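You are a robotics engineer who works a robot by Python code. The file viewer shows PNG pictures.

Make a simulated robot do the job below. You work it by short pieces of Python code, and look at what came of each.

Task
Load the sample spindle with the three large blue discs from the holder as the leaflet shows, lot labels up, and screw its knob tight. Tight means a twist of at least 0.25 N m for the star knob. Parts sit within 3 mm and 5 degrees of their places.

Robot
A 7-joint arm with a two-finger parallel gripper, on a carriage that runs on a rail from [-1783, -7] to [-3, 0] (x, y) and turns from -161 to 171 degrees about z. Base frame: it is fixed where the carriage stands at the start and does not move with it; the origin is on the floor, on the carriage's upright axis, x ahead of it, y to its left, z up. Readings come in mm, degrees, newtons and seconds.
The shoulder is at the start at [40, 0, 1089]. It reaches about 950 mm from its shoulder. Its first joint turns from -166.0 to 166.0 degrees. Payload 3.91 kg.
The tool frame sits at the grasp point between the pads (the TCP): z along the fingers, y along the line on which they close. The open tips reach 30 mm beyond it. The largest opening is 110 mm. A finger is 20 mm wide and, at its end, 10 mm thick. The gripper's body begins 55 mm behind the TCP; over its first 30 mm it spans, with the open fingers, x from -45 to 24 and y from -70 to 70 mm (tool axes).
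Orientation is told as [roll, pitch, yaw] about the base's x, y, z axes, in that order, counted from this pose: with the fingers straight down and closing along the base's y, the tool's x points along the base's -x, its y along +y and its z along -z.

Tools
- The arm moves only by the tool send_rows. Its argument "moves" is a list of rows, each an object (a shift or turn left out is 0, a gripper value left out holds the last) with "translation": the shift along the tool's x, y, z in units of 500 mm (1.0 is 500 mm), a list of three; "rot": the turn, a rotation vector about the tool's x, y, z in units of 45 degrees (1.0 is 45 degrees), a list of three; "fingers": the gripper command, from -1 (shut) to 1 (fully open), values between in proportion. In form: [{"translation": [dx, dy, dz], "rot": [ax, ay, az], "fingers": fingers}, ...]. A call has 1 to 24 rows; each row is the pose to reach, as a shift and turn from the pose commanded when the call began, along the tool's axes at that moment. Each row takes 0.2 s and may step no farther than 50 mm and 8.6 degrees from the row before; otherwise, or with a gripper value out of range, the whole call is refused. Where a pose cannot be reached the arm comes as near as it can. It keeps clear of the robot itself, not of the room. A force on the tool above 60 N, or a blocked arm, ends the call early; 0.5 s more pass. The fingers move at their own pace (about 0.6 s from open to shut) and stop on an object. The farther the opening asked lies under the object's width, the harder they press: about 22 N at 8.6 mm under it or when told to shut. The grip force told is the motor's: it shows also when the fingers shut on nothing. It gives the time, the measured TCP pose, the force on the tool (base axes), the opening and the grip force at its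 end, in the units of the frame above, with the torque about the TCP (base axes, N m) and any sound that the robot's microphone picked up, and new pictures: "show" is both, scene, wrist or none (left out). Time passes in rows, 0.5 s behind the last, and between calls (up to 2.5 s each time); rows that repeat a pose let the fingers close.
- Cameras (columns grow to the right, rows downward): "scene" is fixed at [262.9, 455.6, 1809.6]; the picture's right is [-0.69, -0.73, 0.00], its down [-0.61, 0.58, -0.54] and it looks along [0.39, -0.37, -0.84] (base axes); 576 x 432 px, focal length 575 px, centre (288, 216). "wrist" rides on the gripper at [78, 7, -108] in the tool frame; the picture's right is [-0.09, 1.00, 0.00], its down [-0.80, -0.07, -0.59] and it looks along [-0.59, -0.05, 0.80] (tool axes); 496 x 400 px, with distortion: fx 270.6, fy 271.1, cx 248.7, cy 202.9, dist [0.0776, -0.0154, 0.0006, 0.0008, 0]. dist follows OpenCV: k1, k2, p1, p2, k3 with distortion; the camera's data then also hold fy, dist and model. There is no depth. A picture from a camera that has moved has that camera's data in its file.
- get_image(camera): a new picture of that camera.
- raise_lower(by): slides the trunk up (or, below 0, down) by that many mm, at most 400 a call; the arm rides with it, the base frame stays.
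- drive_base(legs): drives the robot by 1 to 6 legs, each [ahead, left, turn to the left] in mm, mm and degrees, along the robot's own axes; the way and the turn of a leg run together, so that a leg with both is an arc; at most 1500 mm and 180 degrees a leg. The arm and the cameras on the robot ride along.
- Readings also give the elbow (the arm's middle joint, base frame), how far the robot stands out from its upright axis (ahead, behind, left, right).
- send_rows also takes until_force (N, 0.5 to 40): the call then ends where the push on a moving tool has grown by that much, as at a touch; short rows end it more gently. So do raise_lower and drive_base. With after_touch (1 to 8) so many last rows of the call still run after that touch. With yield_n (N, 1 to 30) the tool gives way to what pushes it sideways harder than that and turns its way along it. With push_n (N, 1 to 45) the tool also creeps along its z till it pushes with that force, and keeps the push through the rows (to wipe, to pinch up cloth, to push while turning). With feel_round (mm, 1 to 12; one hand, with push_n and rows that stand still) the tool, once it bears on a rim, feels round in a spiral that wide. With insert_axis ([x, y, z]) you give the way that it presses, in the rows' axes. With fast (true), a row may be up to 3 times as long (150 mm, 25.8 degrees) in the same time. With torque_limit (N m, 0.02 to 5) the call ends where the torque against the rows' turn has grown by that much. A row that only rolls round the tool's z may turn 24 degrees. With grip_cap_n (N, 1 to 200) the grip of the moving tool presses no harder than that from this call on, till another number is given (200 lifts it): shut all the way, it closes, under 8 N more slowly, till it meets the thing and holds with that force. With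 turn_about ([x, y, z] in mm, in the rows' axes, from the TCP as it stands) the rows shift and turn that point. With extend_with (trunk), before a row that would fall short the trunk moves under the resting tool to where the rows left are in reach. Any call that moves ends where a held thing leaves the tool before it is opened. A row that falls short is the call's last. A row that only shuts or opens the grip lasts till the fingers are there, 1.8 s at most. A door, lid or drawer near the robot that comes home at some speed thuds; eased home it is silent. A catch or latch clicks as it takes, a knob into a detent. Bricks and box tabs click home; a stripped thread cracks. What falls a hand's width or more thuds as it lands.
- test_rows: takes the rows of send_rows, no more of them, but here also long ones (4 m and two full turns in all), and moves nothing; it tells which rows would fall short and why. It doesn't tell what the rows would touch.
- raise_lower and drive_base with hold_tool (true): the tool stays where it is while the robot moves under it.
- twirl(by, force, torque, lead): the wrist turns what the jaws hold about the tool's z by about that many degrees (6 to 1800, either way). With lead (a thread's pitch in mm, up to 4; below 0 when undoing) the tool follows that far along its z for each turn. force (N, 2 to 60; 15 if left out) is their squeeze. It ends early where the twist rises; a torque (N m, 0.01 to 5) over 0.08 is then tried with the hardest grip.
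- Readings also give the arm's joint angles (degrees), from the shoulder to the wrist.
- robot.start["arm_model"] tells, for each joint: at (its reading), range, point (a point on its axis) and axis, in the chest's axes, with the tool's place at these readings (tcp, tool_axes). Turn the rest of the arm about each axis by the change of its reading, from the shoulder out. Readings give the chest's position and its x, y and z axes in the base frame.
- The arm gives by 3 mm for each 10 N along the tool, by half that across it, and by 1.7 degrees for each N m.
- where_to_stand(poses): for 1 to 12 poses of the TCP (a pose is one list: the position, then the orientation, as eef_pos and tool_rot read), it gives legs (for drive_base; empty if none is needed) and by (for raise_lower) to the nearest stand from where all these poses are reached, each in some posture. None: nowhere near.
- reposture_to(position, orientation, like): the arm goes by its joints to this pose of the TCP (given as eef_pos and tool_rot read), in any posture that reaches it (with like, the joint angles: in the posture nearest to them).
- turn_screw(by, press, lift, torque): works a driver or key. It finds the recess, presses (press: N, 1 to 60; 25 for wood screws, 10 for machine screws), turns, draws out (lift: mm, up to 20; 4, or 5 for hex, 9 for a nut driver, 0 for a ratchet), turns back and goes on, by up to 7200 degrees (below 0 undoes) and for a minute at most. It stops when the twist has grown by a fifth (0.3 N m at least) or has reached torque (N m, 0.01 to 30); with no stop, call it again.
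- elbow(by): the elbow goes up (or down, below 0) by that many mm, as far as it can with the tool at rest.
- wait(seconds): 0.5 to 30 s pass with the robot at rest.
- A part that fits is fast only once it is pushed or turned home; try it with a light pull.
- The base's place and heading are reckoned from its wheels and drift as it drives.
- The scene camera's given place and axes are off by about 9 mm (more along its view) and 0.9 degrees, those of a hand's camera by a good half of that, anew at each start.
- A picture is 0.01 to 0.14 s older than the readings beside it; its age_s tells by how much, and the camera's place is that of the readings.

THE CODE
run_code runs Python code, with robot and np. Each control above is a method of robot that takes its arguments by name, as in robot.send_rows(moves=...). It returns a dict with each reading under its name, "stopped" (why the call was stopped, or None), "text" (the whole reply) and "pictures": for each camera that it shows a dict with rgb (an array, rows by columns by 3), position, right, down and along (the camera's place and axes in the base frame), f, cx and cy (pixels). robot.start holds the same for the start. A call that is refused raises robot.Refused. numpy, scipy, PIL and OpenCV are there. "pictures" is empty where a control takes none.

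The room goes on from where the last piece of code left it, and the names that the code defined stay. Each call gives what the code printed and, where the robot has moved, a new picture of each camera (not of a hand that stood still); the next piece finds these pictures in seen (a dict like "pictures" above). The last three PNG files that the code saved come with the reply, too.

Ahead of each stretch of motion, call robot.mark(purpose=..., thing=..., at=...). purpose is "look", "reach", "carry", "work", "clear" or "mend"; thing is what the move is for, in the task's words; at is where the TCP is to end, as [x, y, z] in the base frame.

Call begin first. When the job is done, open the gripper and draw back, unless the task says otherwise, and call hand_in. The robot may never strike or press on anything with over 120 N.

Request:
begin()

```text
The code runs in /workdir/runs/start0.
clock: 0.0
eef_pos: [377.8, -114.0, 1210.4]
tool_rot: [0.0, -0.1, 0.0]
ft_force: [0.1, -0.1, -0.7]
moment: [0.02, 0.01, 0.03]
finger_gap: 110.0
grasp_force: 0.1
joint angles: [22.0, -5.9, 3.1, 110.8, 0.3, 75.1, -19.1]
elbow: [39.3, 0.4, 1472.3]
trunk travel left (down, up): [-534.0, 56.0]
robot x, y, heading: [1.9, 1.8, -0.0]
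stands out: [427.0, 1993.0, 244.0, 209.0]
chest position: [-0.2, 0.2, 1089.6]
chest axes: [[1.0, 0.0, 0.0], [0.0, 1.0, 0.0], [0.0, 0.0, 1.0]]
at 0 s; pictures: scene, wrist
```

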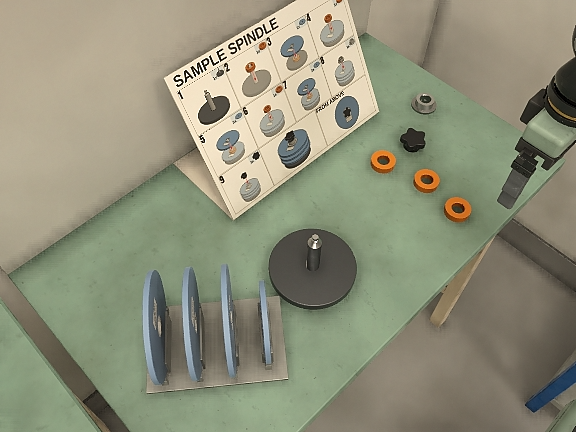

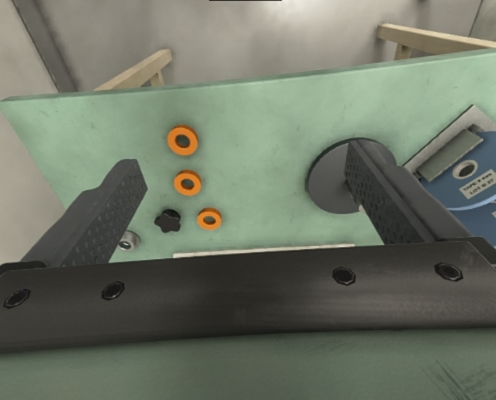

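```python
from PIL import Image
import cv2
print(robot.start.keys())
for k,v in robot.start.items():
    if k not in ('pictures',): print(k, v)
for c,p in robot.start['pictures'].items():
    print(c,{k:v for k,v in p.items() if k!='rgb'})
S=robot.start['pictures']['scene']
def crop(p,box,s,name):
    im=Image.fromarray(p['rgb'] if isinstance(p,dict) else p).crop(box)
    im=im.resize((int(im.width*s),int(im.height*s)),Image.BICUBIC); im.save(name)
crop(S,(155,0,395,230),5,'a.png')
crop(S,(130,210,370,410),5,'b.png')
crop(S,(350,70,500,240),6,'c.png')
```

```text
dict_keys(['stopped', 'text', 'clock', 'eef_pos', 'tool_rot', 'ft_force', 'moment', 'finger_gap', 'grasp_force', 'joint angles', 'elbow', 'trunk travel left (down, up)', 'robot x, y, heading', 'stands out', 'chest position', 'chest axes', 'pictures', 'arm_model'])
stopped None
text clock: 0.0
eef_pos: [377.8, -114.0, 1210.4]
tool_rot: [0.0, -0.1, 0.0]
ft_force: [0.1, -0.1, -0.7]
moment: [0.02, 0.01, 0.03]
finger_gap: 110.0
grasp_force: 0.1
joint angles: [22.0, -5.9, 3.1, 110.8, 0.3, 75.1, -19.1]
elbow: [39.3, 0.4, 1472.3]
trunk travel left (down, up): [-534.0, 56.0]
robot x, y, heading: [1.9, 1.8, -0.0]
stands out: [427.0, 1993.0, 244.0, 209.0]
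chest position: [-0.2, 0.2, 1089.6]
chest axes: [[1.0, 0.0, 0.0], [0.0, 1.0, 0.0], [0.0, 0.0, 1.0]]
clock 0.0
eef_pos [377.8, -114.0, 1210.4]
tool_rot [0.0, -0.1, 0.0]
ft_force [0.1, -0.1, -0.7]
moment [0.02, 0.01, 0.03]
finger_gap 110.0
grasp_force 0.1
joint angles [22.0, -5.9, 3.1, 110.8, 0.3, 75.1, -19.1]
elbow [39.3, 0.4, 1472.3]
trunk travel left (down, up) [-534.0, 56.0]
robot x, y, heading [1.9, 1.8, -0.0]
stands out [427.0, 1993.0, 244.0, 209.0]
chest position [-0.2, 0.2, 1089.6]
chest axes [[1.0, 0.0, 0.0], [0.0, 1.0, 0.0], [0.0, 0.0, 1.0]]
arm_model {'at': [22.04, -5.87, 3.06, 110.76, 0.32, 75.1, -19.07], 'range': [[-164.0, 164.0], [-84.0, 118.0], [-147.0, 147.0], [2.0, 147.0], [-164.0, 164.0], [-115.0, 115.0], [-172.0, 172.0]], 'point': [[40.0, 0.0, -160.0], [40.0, 0.0, 0.0], [29.2, 4.4, 113.4], [39.6, 2.4, 381.9], [154.0, -37.0, 388.8], [377.6, -114.3, 325.8], [377.6, -114.3, 255.8]], 'axis': [[0.0, 0.0, -1.0], [0.3752, 0.9269, 0.0], [-0.0948, 0.0384, 0.9948], [0.3254, 0.9456, -0.0055], [0.9133, -0.3158, -0.2571], [0.3268, 0.9451, 0.0], [0.0, 0.0, -1.0]], 'slides': [False, False, False, False, False, False, False], 'tcp': [377.6, -114.3, 120.8], 'tool_axes': [[-1.0, 0.0, 0.0], [0.0, 1.0, 0.0], [0.0, 0.0, -1.0]]}
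scene {'position': array([ 262.9,  455.6, 1809.6]), 'right': array([-0.6872, -0.7265,  0.    ]), 'down': array([-0.6106,  0.5776, -0.5418]), 'along': array([ 0.3936, -0.3723, -0.8405]), 'f': 574.9, 'cx': 288.0, 'cy': 216.0, 'age_s': 0.017}
wrist {'position': array([ 300.5, -107.9, 1319.3]), 'right': array([8.850e-02, 9.961e-01, 2.000e-04]), 'down': array([ 0.8023, -0.0714,  0.5927]), 'along': array([ 0.5904, -0.0523, -0.8054]), 'f': 270.6, 'cx': 248.7, 'cy': 202.9, 'fy': 271.1, 'dist': array([ 0.0776, -0.0154,  0.0006,  0.0008,  0.    ]), 'model': 'radial', 'age_s': 0.037}
at 0 s; pictures: a.png, b.png, c.png
```

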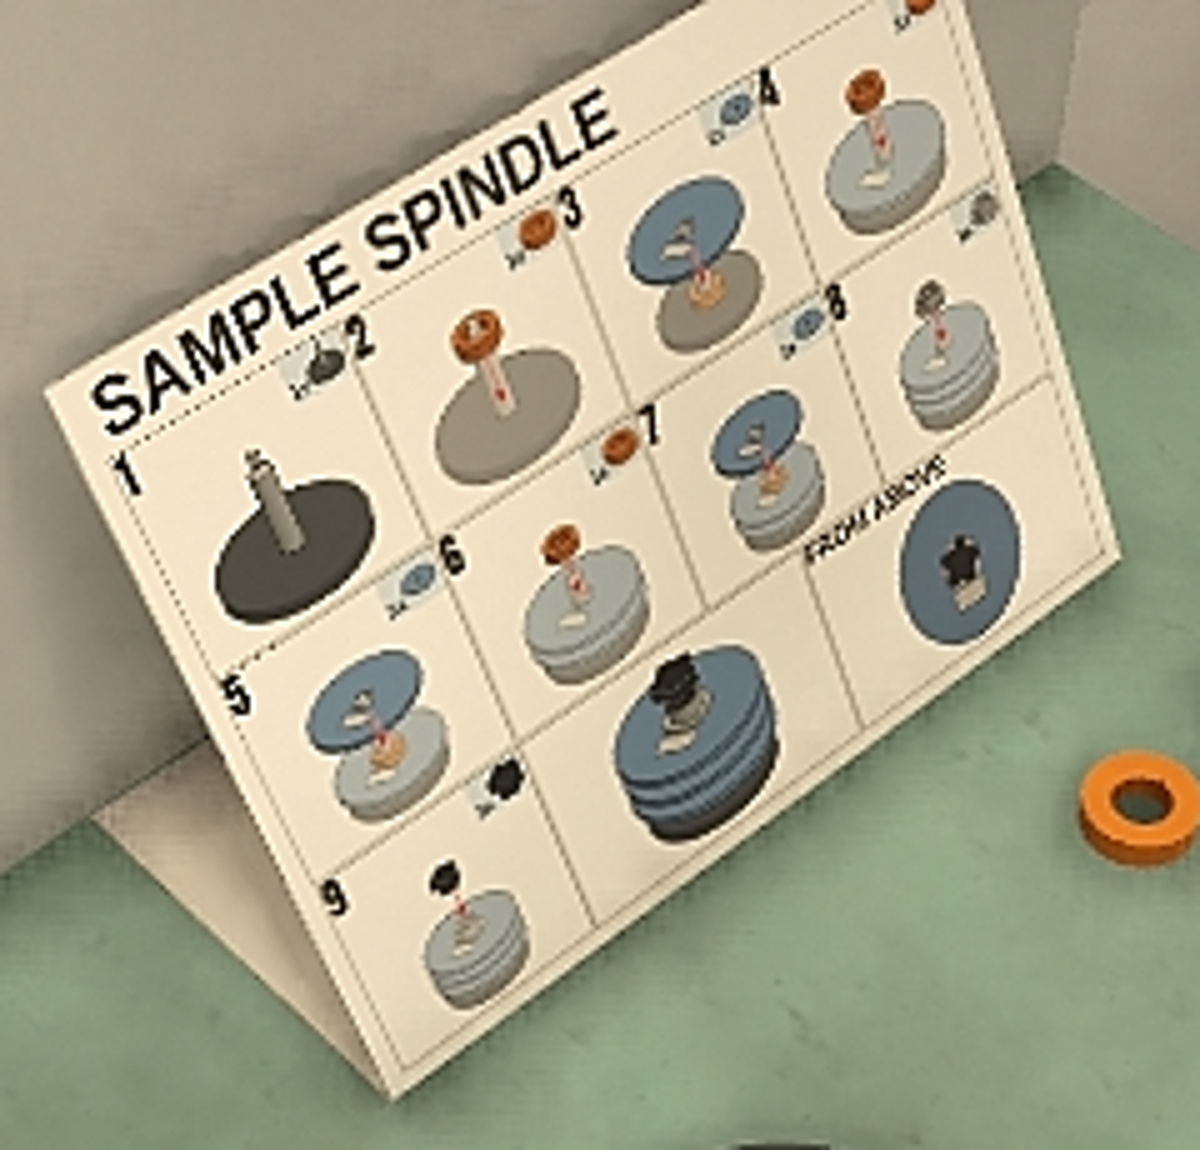

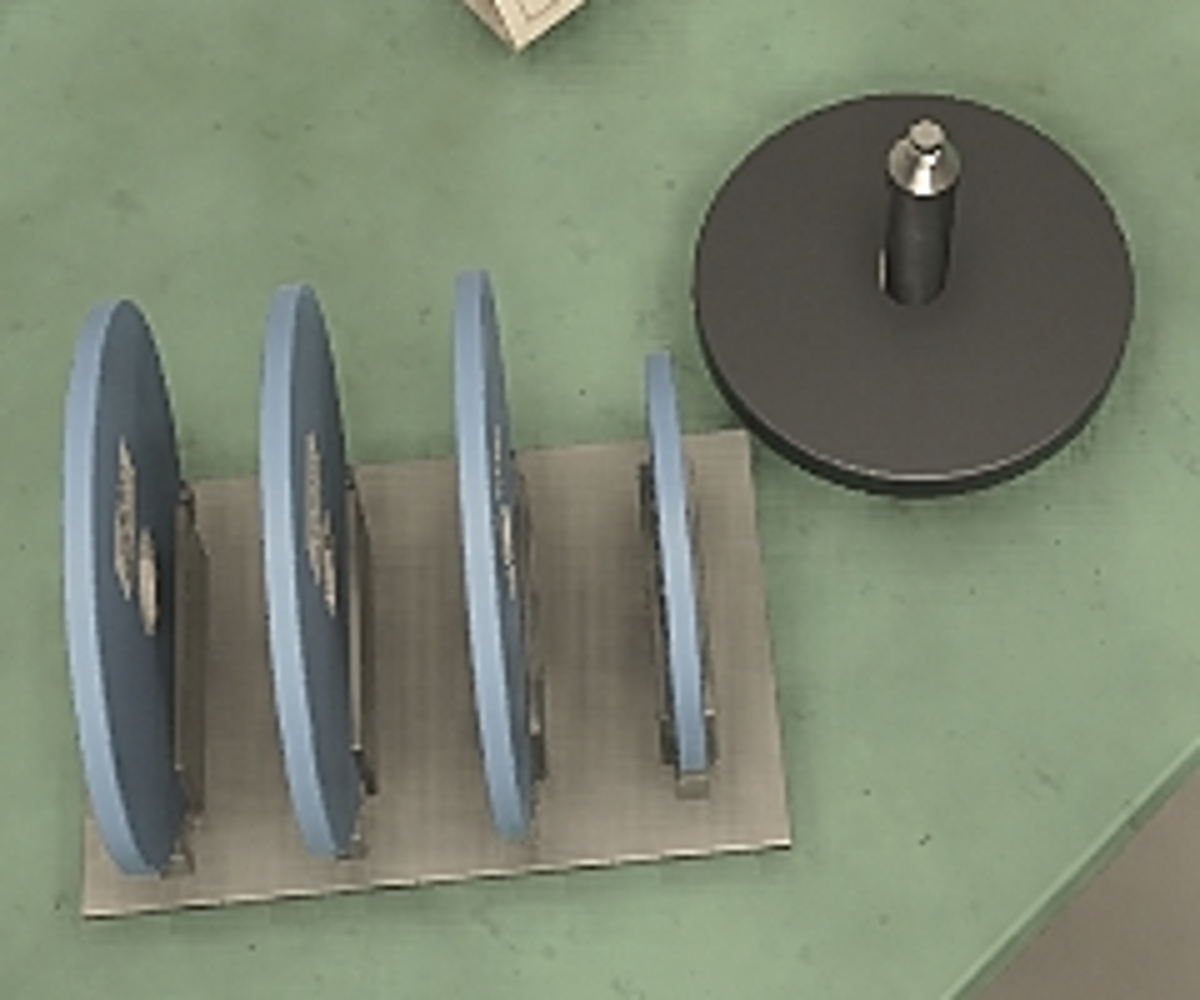

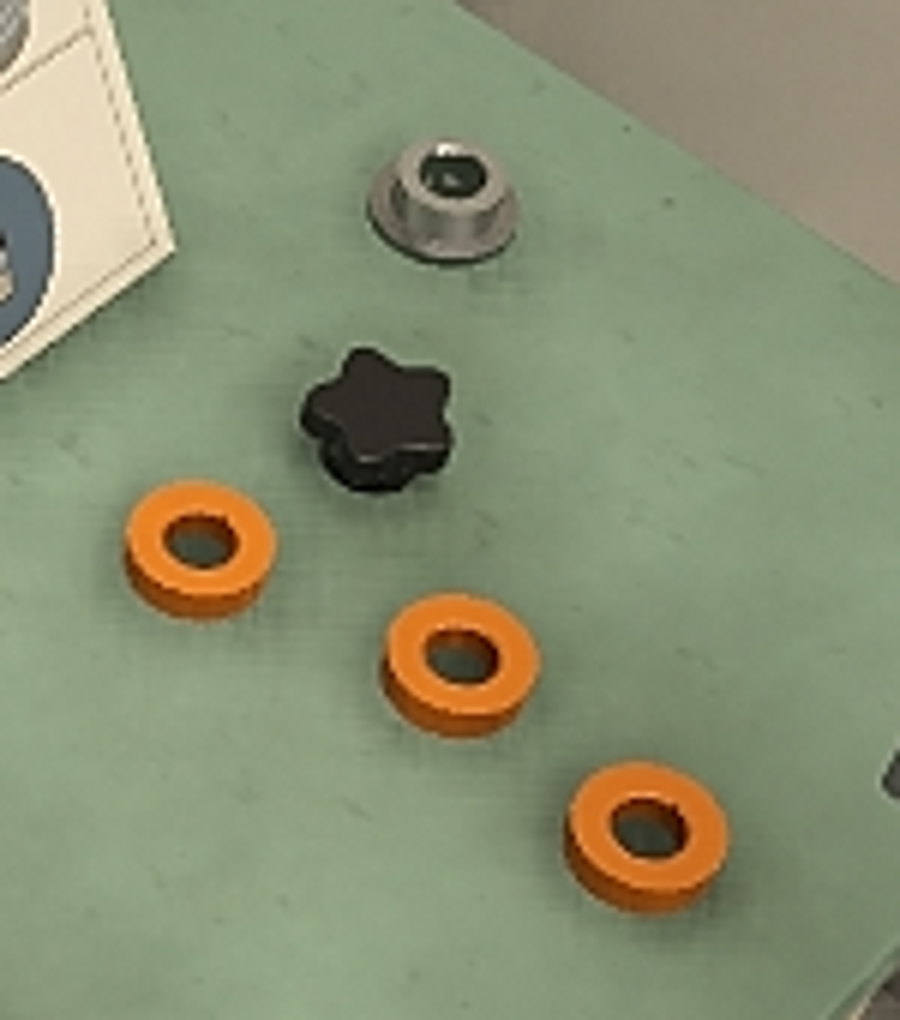

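```python
def avg(cam,n=8):
    L=[robot.get_image(camera=cam) for i in range(n)]
    ps=[r['pictures'][cam] for r in L]
    p=dict(ps[-1]); p['f32']=np.mean([q['rgb'].astype(np.float32) for q in ps],axis=0); p['rgb']=np.clip(p['f32']+.5,0,255).astype(np.uint8)
    return p
r=robot.get_image(camera='scene'); print(r.keys(), r['text'])
S0=avg('scene'); W0=avg('wrist')
print(np.abs(S0['f32']-S['rgb']).mean())
src=np.float32([[164,77.5],[339,-22],[379,111],[233.5,220]])
dst=np.float32([[0,0],[1400,0],[1400,1000],[0,1000]])
H=cv2.getPerspectiveTransform(src,dst)
Image.fromarray(cv2.warpPerspective(S0['rgb'],H,(1400,1000),flags=cv2.INTER_LANCZOS4)).save('a.png')
crop(W0,(0,0,496,400),3,'b.png')
crop(W0,(290,90,496,260),6,'c.png')
```

```text
dict_keys(['stopped', 'text', 'taken', 'pictures']) taken
0.66381836
at 0 s; pictures: a.png, b.png, c.png
```

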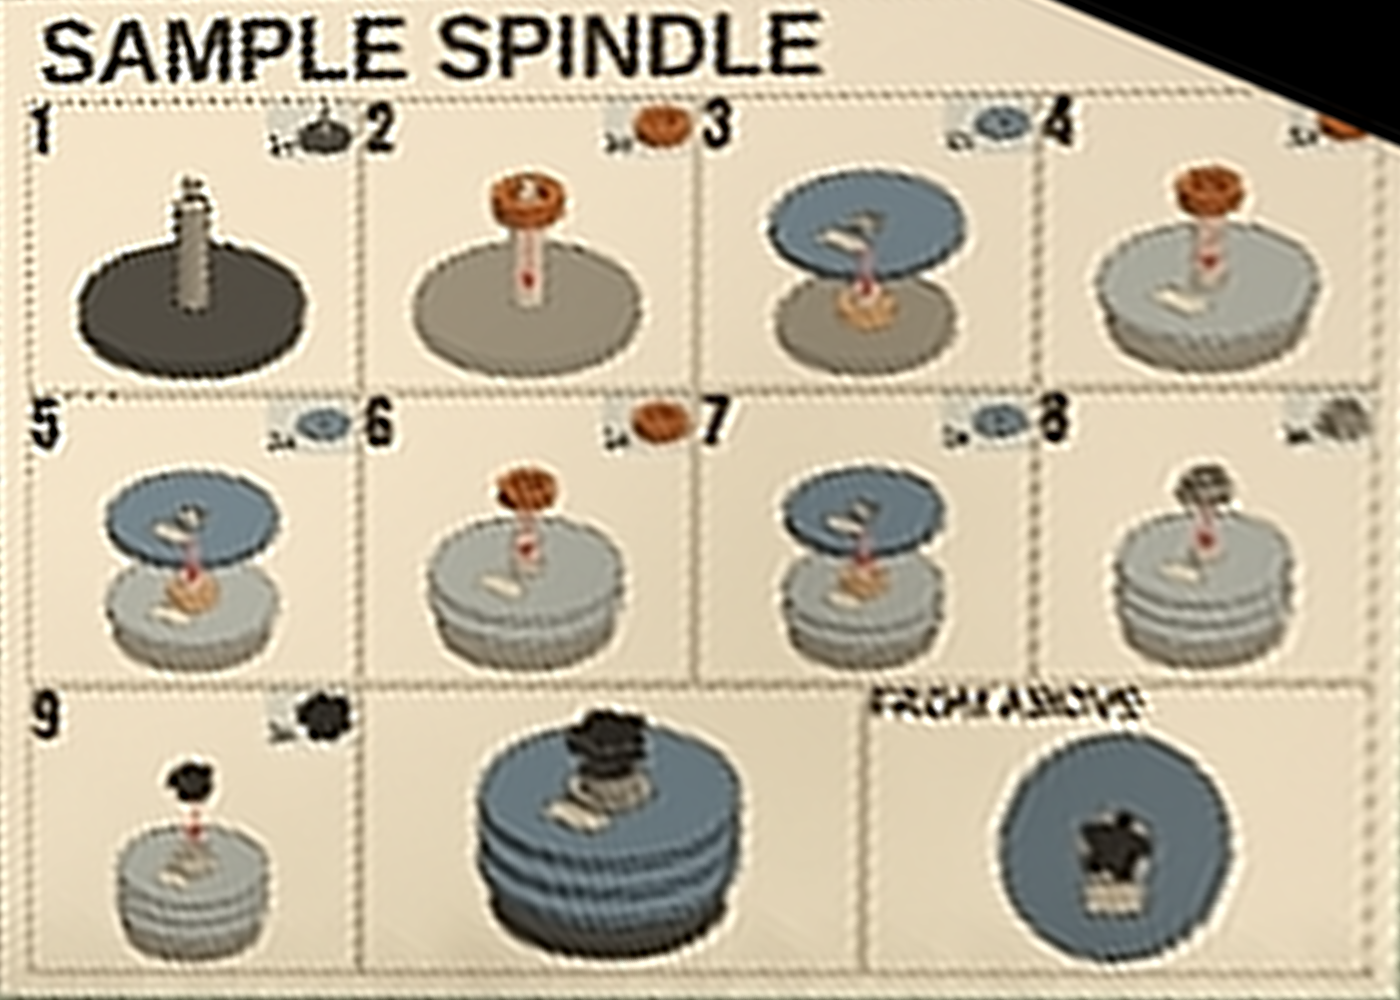

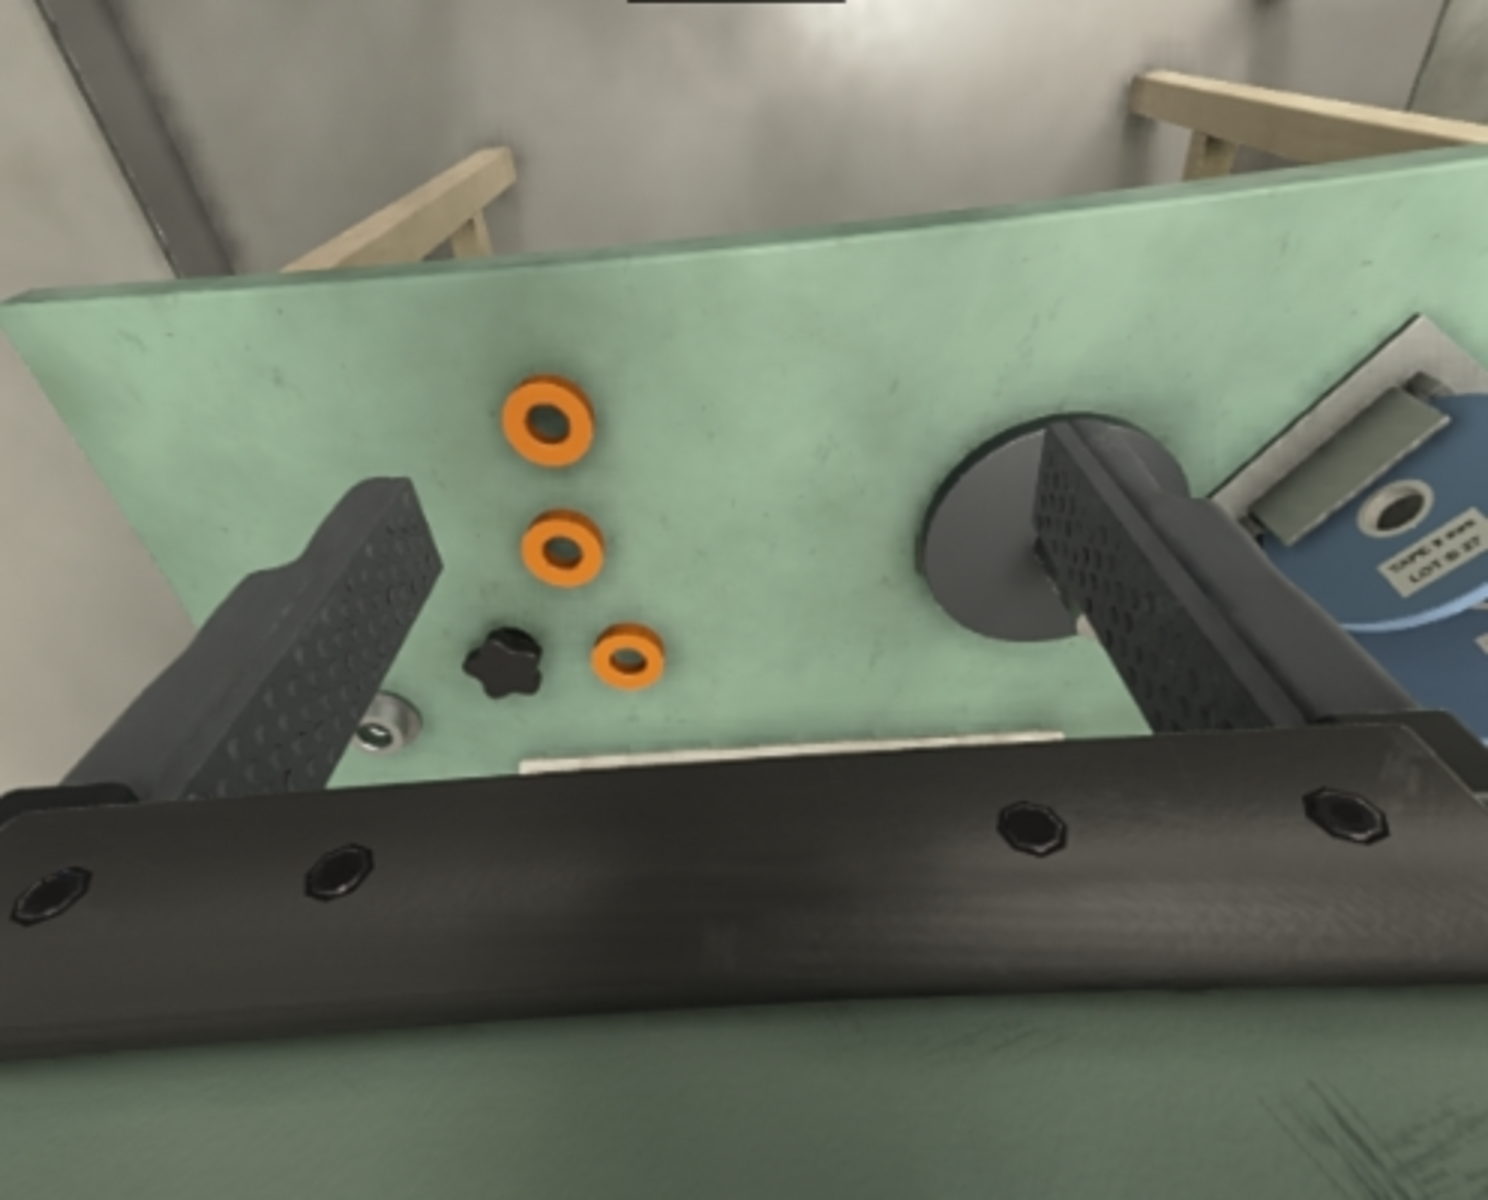

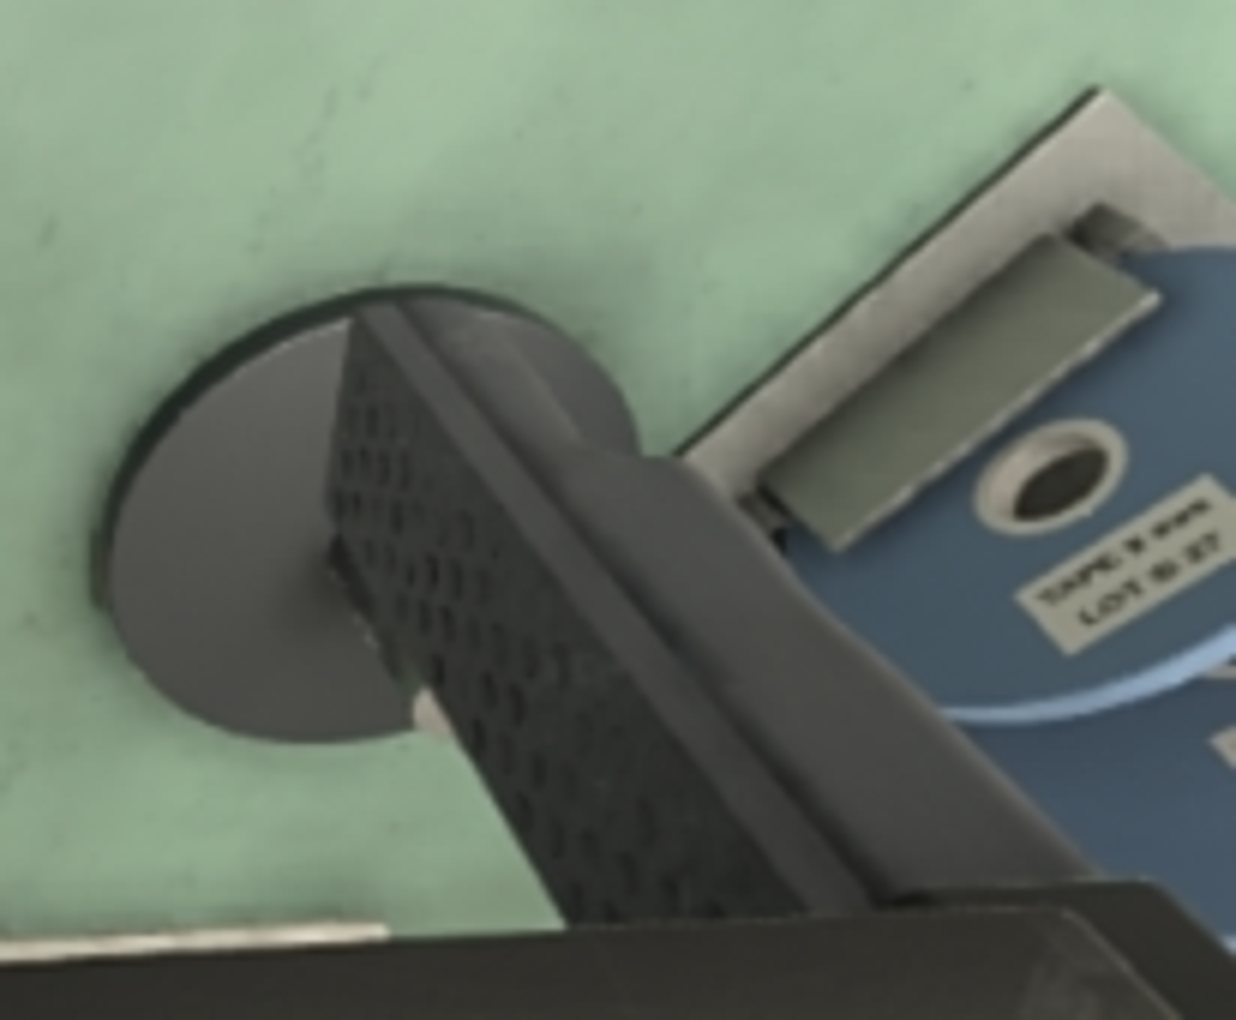

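```python
from scipy.spatial.transform import Rotation as Rot, Slerp
from scipy.optimize import least_squares
np.set_printoptions(precision=2,suppress=True,linewidth=160)
def camR(p):
    R=np.array([p['right'],p['down'],p['along']],float).T
    u,s,vt=np.linalg.svd(R); return u@vt
def KD(p):
    return np.array([[p['f'],0,p['cx']],[0,p.get('fy',p['f']),p['cy']],[0,0,1.]]), np.array(p.get('dist',np.zeros(5)),float)
def ray(p,uv):
    K,D=KD(p); uv=np.array(uv,float).reshape(-1,1,2)
    x=cv2.undistortPointsIter(uv,K,D,None,None,(cv2.TERM_CRITERIA_COUNT|cv2.TERM_CRITERIA_EPS,50,1e-9)).reshape(-1,2)
    d=np.c_[x,np.ones(len(x))]@camR(p).T
    d/=np.linalg.norm(d,axis=1)[:,None]
    return d.squeeze()
def proj(p,X):
    K,D=KD(p); X=(np.array(X,float).reshape(-1,3)-p['position'])@camR(p)
    return cv2.projectPoints(X,np.zeros(3),np.zeros(3),K,D)[0].reshape(-1,2).squeeze()
def onz(p,uv,z):
    d=ray(p,uv); o=np.array(p['position'])
    t=(z-o[2])/d[...,2]
    return o+d*np.asarray(t)[...,None]
def tri(obs):
    A=np.zeros((3,3));b=np.zeros(3)
    for p,uv in obs:
        d=ray(p,uv);M=np.eye(3)-np.outer(d,d);A+=M;b+=M@p['position']
    X=np.linalg.solve(A,b)
    return X,[np.linalg.norm(np.cross(X-p['position'],ray(p,uv))) for p,uv in obs]
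def c2(u,v,box,s): return (box[0]+(u+.5)/s-.5, box[1]+(v+.5)/s-.5)
bS=(350,70);bW=(0,0)
pairs={'sp1':((648,826),(548,427)),'sp2':((462,655),(562,552)),'sp3':((201,539),(628,661)),'knob':((378,405),(504,669)),'collar':((452,175),(375,733))}
for k,(a,b) in pairs.items():
    print(k,tri([(S0,c2(*a,bS,6)),(W0,c2(*b,bW,3))]))
print('holder corner',tri([(S0,c2(790,843,(130,210),5)),(W0,c2(1103,90,(290,90),6))]))
print('holder corner',tri([(S0,c2(926,133,(130,210),5)),(W0,c2(430,712,(290,90),6))]))
print('leaflet corner',tri([(S0,c2(395,1100,(155,0),5)),(W0,c2(1062,733,bW,3))]))
print('leaflet corner',tri([(S0,c2(1120,557,(155,0),5)),(W0,c2(520,762,bW,3))]))
```

```text
sp1 (array([ 504.29, -254.56,  820.33]), [np.float64(3.6745220722638994), np.float64(3.674522072263871)])
sp2 (array([ 594.56, -263.99,  825.08]), [np.float64(5.336131683460375), np.float64(5.336131683460232)])
sp3 (array([ 689.94, -231.41,  834.09]), [np.float64(6.590433664868056), np.float64(6.590433664868294)])
knob (array([ 684.96, -324.38,  838.66]), [np.float64(7.4384890867471105), np.float64(7.4384890867470235)])
collar (array([ 741.39, -440.74,  837.19]), [np.float64(10.08567231090505), np.float64(10.085672310905261)])
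holder corner (array([480.47, 251.7 , 840.99]), [np.float64(1.2690487616891013), np.float64(1.2690487616888904)])
holder corner (array([609.05,  63.3 , 936.77]), [np.float64(0.7825661435120653), np.float64(0.7825661435119836)])
leaflet corner (array([792.15, 106.7 , 838.55]), [np.float64(5.884424796959783), np.float64(5.88442479695961)])
leaflet corner (array([ 796.31, -340.95,  826.53]), [np.float64(9.751310145484371), np.float64(9.751310145484112)])
at 0 s; pictures: none, as the robot has not moved
```

```python
crop(S0,(280,140,576,432),4,'a.png')
for z in (815,825,835):
    print(z)
    print('edge scene',onz(S0,[c2(942,1000,(130,210),5),c2(1200,738,(130,210),5)],z))
    print('edge wrist',onz(W0,[c2(5,305,bW,3),c2(700,252,bW,3),c2(1480,157,bW,3)],z))
    print('base rim scene',onz(S0,[c2(*u,(130,210),5) for u in [(695,285),(1135,285),(915,93),(920,478)]],z+12))
    print('holder',onz(S0,[c2(*u,(130,210),5) for u in [(790,843),(748,430),(83,913)]],z+4))
print(robot.start['text'])
import inspect
print([m for m in dir(robot) if not m.startswith('_')])
```

```text
815
edge scene [[410.8  245.87 815.  ]
 [412.15 114.83 815.  ]]
edge wrist [[ 413.71 -549.97  815.  ]
 [ 413.04 -145.14  815.  ]
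 [ 411.14  267.42  815.  ]]
base rim scene [[664.54 127.08 827.  ]
 [548.17   4.06 827.  ]
 [667.98   4.51 827.  ]
 [548.   120.79 827.  ]]
holder [[484.09 247.34 819.  ]
 [608.69 151.32 819.  ]
 [632.9  439.76 819.  ]]
825
edge scene [[409.32 247.98 825.  ]
 [410.65 118.26 825.  ]]
edge wrist [[ 411.46 -541.21  825.  ]
 [ 410.81 -144.4   825.  ]
 [ 408.95  259.98  825.  ]]
base rim scene [[660.45 130.42 837.  ]
 [545.27   8.65 837.  ]
 [663.86   9.1  837.  ]
 [545.1  124.19 837.  ]]
holder [[481.86 249.44 829.  ]
 [605.2  154.39 829.  ]
 [629.16 439.92 829.  ]]
835
edge scene [[407.83 250.08 835.  ]
 [409.15 121.69 835.  ]]
edge wrist [[ 409.22 -532.44  835.  ]
 [ 408.58 -143.66  835.  ]
 [ 406.75  252.53  835.  ]]
base rim scene [[656.37 133.77 847.  ]
 [542.37  13.25 847.  ]
 [659.74  13.69 847.  ]
 [542.2  127.6  847.  ]]
holder [[479.63 251.54 839.  ]
 [601.71 157.47 839.  ]
 [625.43 440.08 839.  ]]
clock: 0.0
eef_pos: [377.8, -114.0, 1210.4]
tool_rot: [0.0, -0.1, 0.0]
ft_force: [0.1, -0.1, -0.7]
moment: [0.02, 0.01, 0.03]
finger_gap: 110.0
grasp_force: 0.1
joint angles: [22.0, -5.9, 3.1, 110.8, 0.3, 75.1, -19.1]
elbow: [39.3, 0.4, 1472.3]
trunk travel left (down, up): [-534.0, 56.0]
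robot x, y, heading: [1.9, 1.8, -0.0]
stands out: [427.0, 1993.0, 244.0, 209.0]
chest position: [-0.2, 0.2, 1089.6]
chest axes: [[1.0, 0.0, 0.0], [0.0, 1.0, 0.0], [0.0, 0.0, 1.0]]
['Refused', 'start']
at 0 s; pictures: a.png
```

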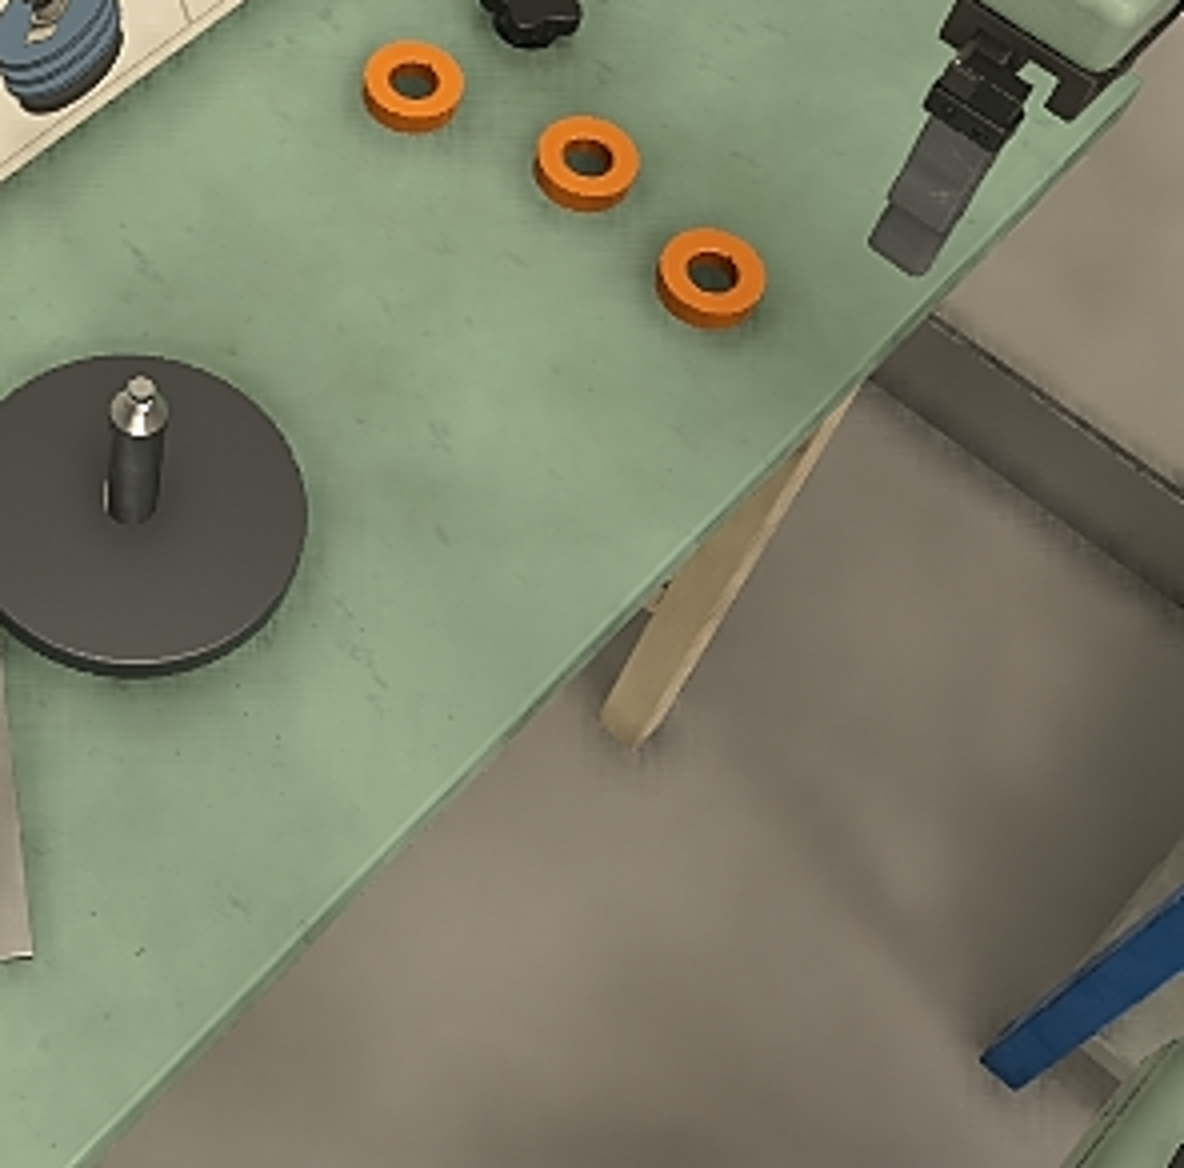

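```python
def gcrop(p,box,s,name,gamma=1.0,grid=10,pts=None,lines=None):
    a=p['f32'] if 'f32' in p else p['rgb'].astype(np.float32)
    a=np.clip(255*(a/255.)**gamma,0,255).astype(np.uint8)
    im=np.array(Image.fromarray(a).crop(box).resize((int((box[2]-box[0])*s),int((box[3]-box[1])*s)),Image.BICUBIC))
    f=lambda u,v:(int(round(((u-box[0]+.5)*s-.5)*16)),int(round(((v-box[1]+.5)*s-.5)*16)))
    if grid:
        for u in range(-(-box[0]//grid)*grid,box[2],grid):
            x=f(u,0)[0]//16; cv2.line(im,(x,0),(x,8),(255,255,0),1); cv2.putText(im,str(u),(x-12,22),0,.4,(255,255,0),1)
        for v in range(-(-box[1]//grid)*grid,box[3],grid):
            y=f(0,v)[1]//16; cv2.line(im,(0,y),(8,y),(255,255,0),1); cv2.putText(im,str(v),(10,y+4),0,.4,(255,255,0),1)
    if pts is not None:
        for u,v in np.array(pts).reshape(-1,2): cv2.circle(im,f(u,v),24,(255,0,0),-1,cv2.LINE_AA,4)
    if lines is not None:
        for L in lines: cv2.polylines(im,[np.array([f(u,v) for u,v in L],np.int32)],False,(0,255,255),1,cv2.LINE_AA,4)
    if name: Image.fromarray(im).save(name)
    return im
gcrop(S0,(260,220,366,320),11,'a.png',0.6)
gcrop(W0,(296,128,406,222),11,'b.png',0.6)
gcrop(S0,(480,0,576,215),6,'c.png',0.6);
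```

```text
at 0 s; pictures: a.png, b.png, c.png
```

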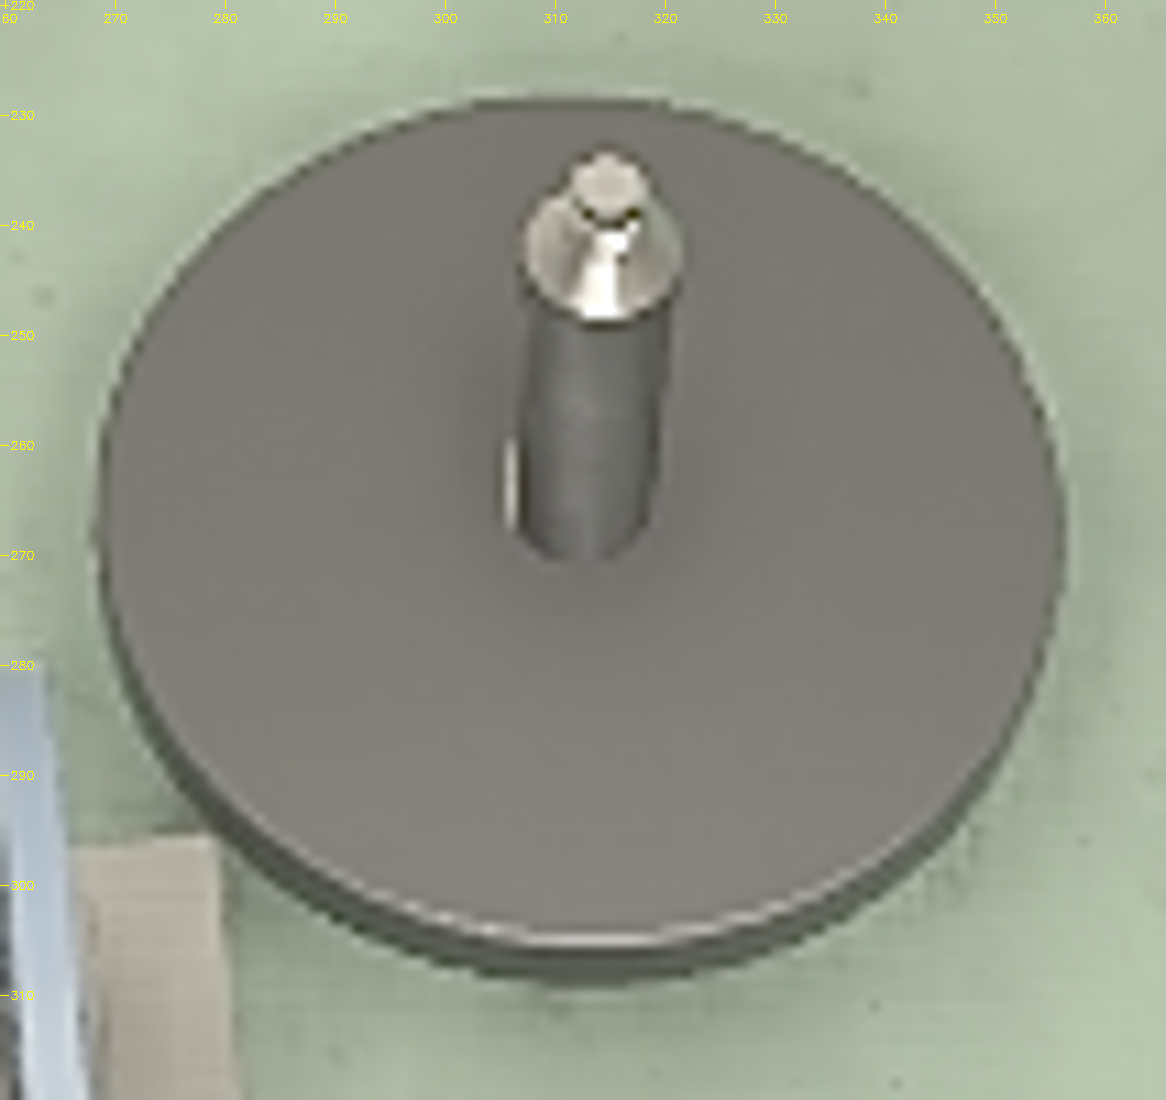

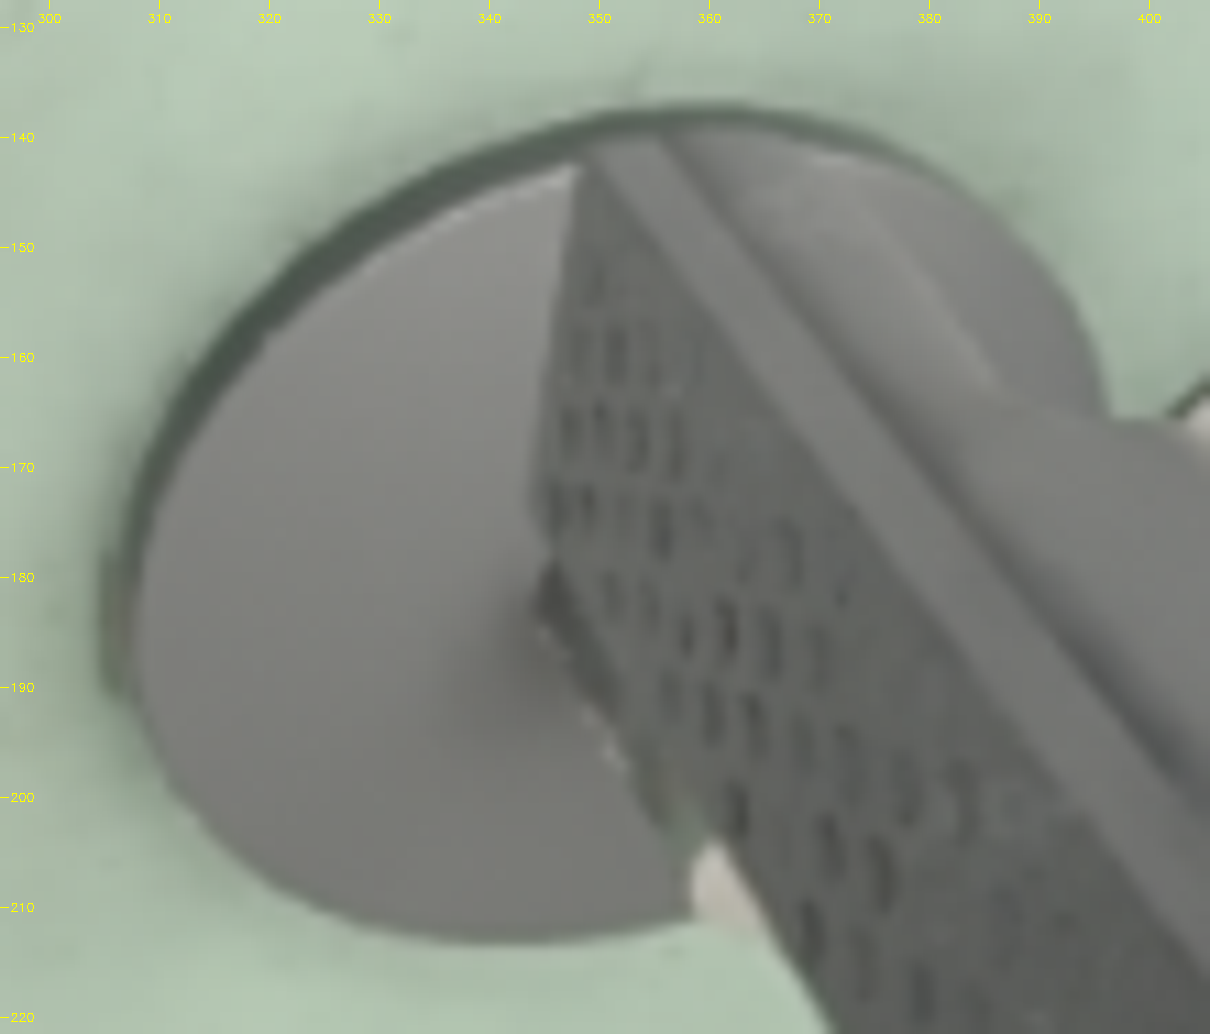

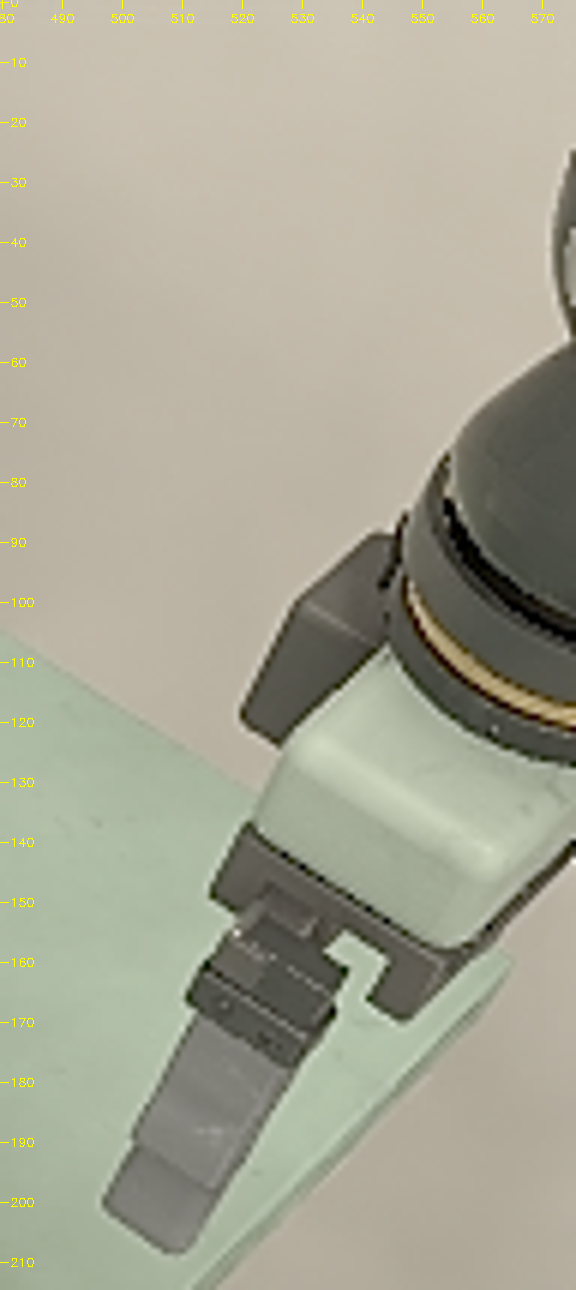

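```python
R0=np.diag([-1.,1,-1])
def Rof(rpy): return Rot.from_euler('xyz',rpy,degrees=True).as_matrix()@R0
def rpy(R): return Rot.from_matrix(R@R0).as_euler('xyz',degrees=True)
st=robot.start
P=np.array(st['eef_pos']);R=Rof(st['tool_rot'])
WT=dict(W0); WT['position']=R.T@(W0['position']-P)
for k in('right','down','along'): WT[k]=R.T@W0[k]
print({k:WT[k] for k in('position','right','down','along')})
def onplane(p,uv,n,c):
    d=ray(p,uv);o=np.array(p['position']);n=np.array(n,float)
    t=(c-o@n)/(d@n); return o+d*np.asarray(t)[...,None]
L=[(410,478),(365,482),(340,505),(300,555),(275,570),(248,575),(210,620),(140,690),(62,785)]
print('left',onplane(WT,[c2(*u,bW,3) for u in L],(1,0,0),10))
print('left z30',onplane(WT,[c2(*u,bW,3) for u in [(410,478),(443,567)]],(0,0,1),30))
print('right z30',onplane(WT,[(348.3,141),(343.8,173)],(0,0,1),30))
L=[(1046,424),(1110,430),(1160,494),(1205,500),(1260,555),(1420,710)]
print('right',onplane(WT,[c2(*u,bW,3) for u in L],(1,0,0),10))
print('rail',onplane(WT,[c2(*u,bW,3) for u in [(1405,725),(25,812),(700,765)]],(1,0,0),24))
for zp in (840,850,860):
    c=onz(S0,(312.5,265.3),zp)
    rim=onz(S0,[(268.4,267),(356.4,267),(312,228.4),(313,305.5)],zp)
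    hs=[]
    for v in (242.5,236.3):
        zz=np.linspace(zp,zp+150,1501); pv=proj(S0,np.c_[np.full(1501,c[0]),np.full(1501,c[1]),zz])[:,1]; hs.append(zz[np.argmin(abs(pv-v))]-zp)
    print(zp,c,np.linalg.norm(rim-c,axis=1),hs)
gcrop(W0,(0,140,170,290),7,'a.png',0.6)
gcrop(W0,(330,120,496,270),7,'b.png',0.6);
```

```text
{'position': array([  77.11,    6.1 , -109.03]), 'right': array([-0.09,  1.  , -0.  ]), 'down': array([-0.8 , -0.07, -0.59]), 'along': array([-0.59, -0.05,  0.81])}
left [[ 10.   -64.94  33.48]
 [ 10.   -73.48  33.14]
 [ 10.   -74.68  24.27]
 [ 10.   -74.37   7.21]
 [ 10.   -76.5    2.98]
 [ 10.   -80.35   2.03]
 [ 10.   -79.9  -10.01]
 [ 10.   -80.79 -25.3 ]
 [ 10.   -79.57 -41.73]]
left z30 [[ 11.64 -63.2   30.  ]
 [ -8.3  -63.34  30.  ]]
right z30 [[11.99 54.22 30.  ]
 [-7.81 54.28 30.  ]]
right [[ 10.    55.71  34.24]
 [ 10.    65.36  29.34]
 [ 10.    64.59   5.48]
 [ 10.    69.9    2.59]
 [ 10.    70.2  -12.99]
 [ 10.    71.01 -43.42]]
rail [[ 24.    55.37 -58.71]
 [ 24.   -62.84 -58.74]
 [ 24.    -2.8  -59.01]]
840 [603.92  68.91 840.  ] [83.87 83.32 82.34 82.66] [np.float64(86.20000000000005), np.float64(107.70000000000005)]
850 [600.4  72.9 850. ] [83.   82.46 81.49 81.8 ] [np.float64(85.29999999999995), np.float64(106.60000000000002)]
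860 [596.89  76.88 860.  ] [82.14 81.6  80.64 80.95] [np.float64(84.39999999999998), np.float64(105.5)]
at 0 s; pictures: a.png, b.png
```

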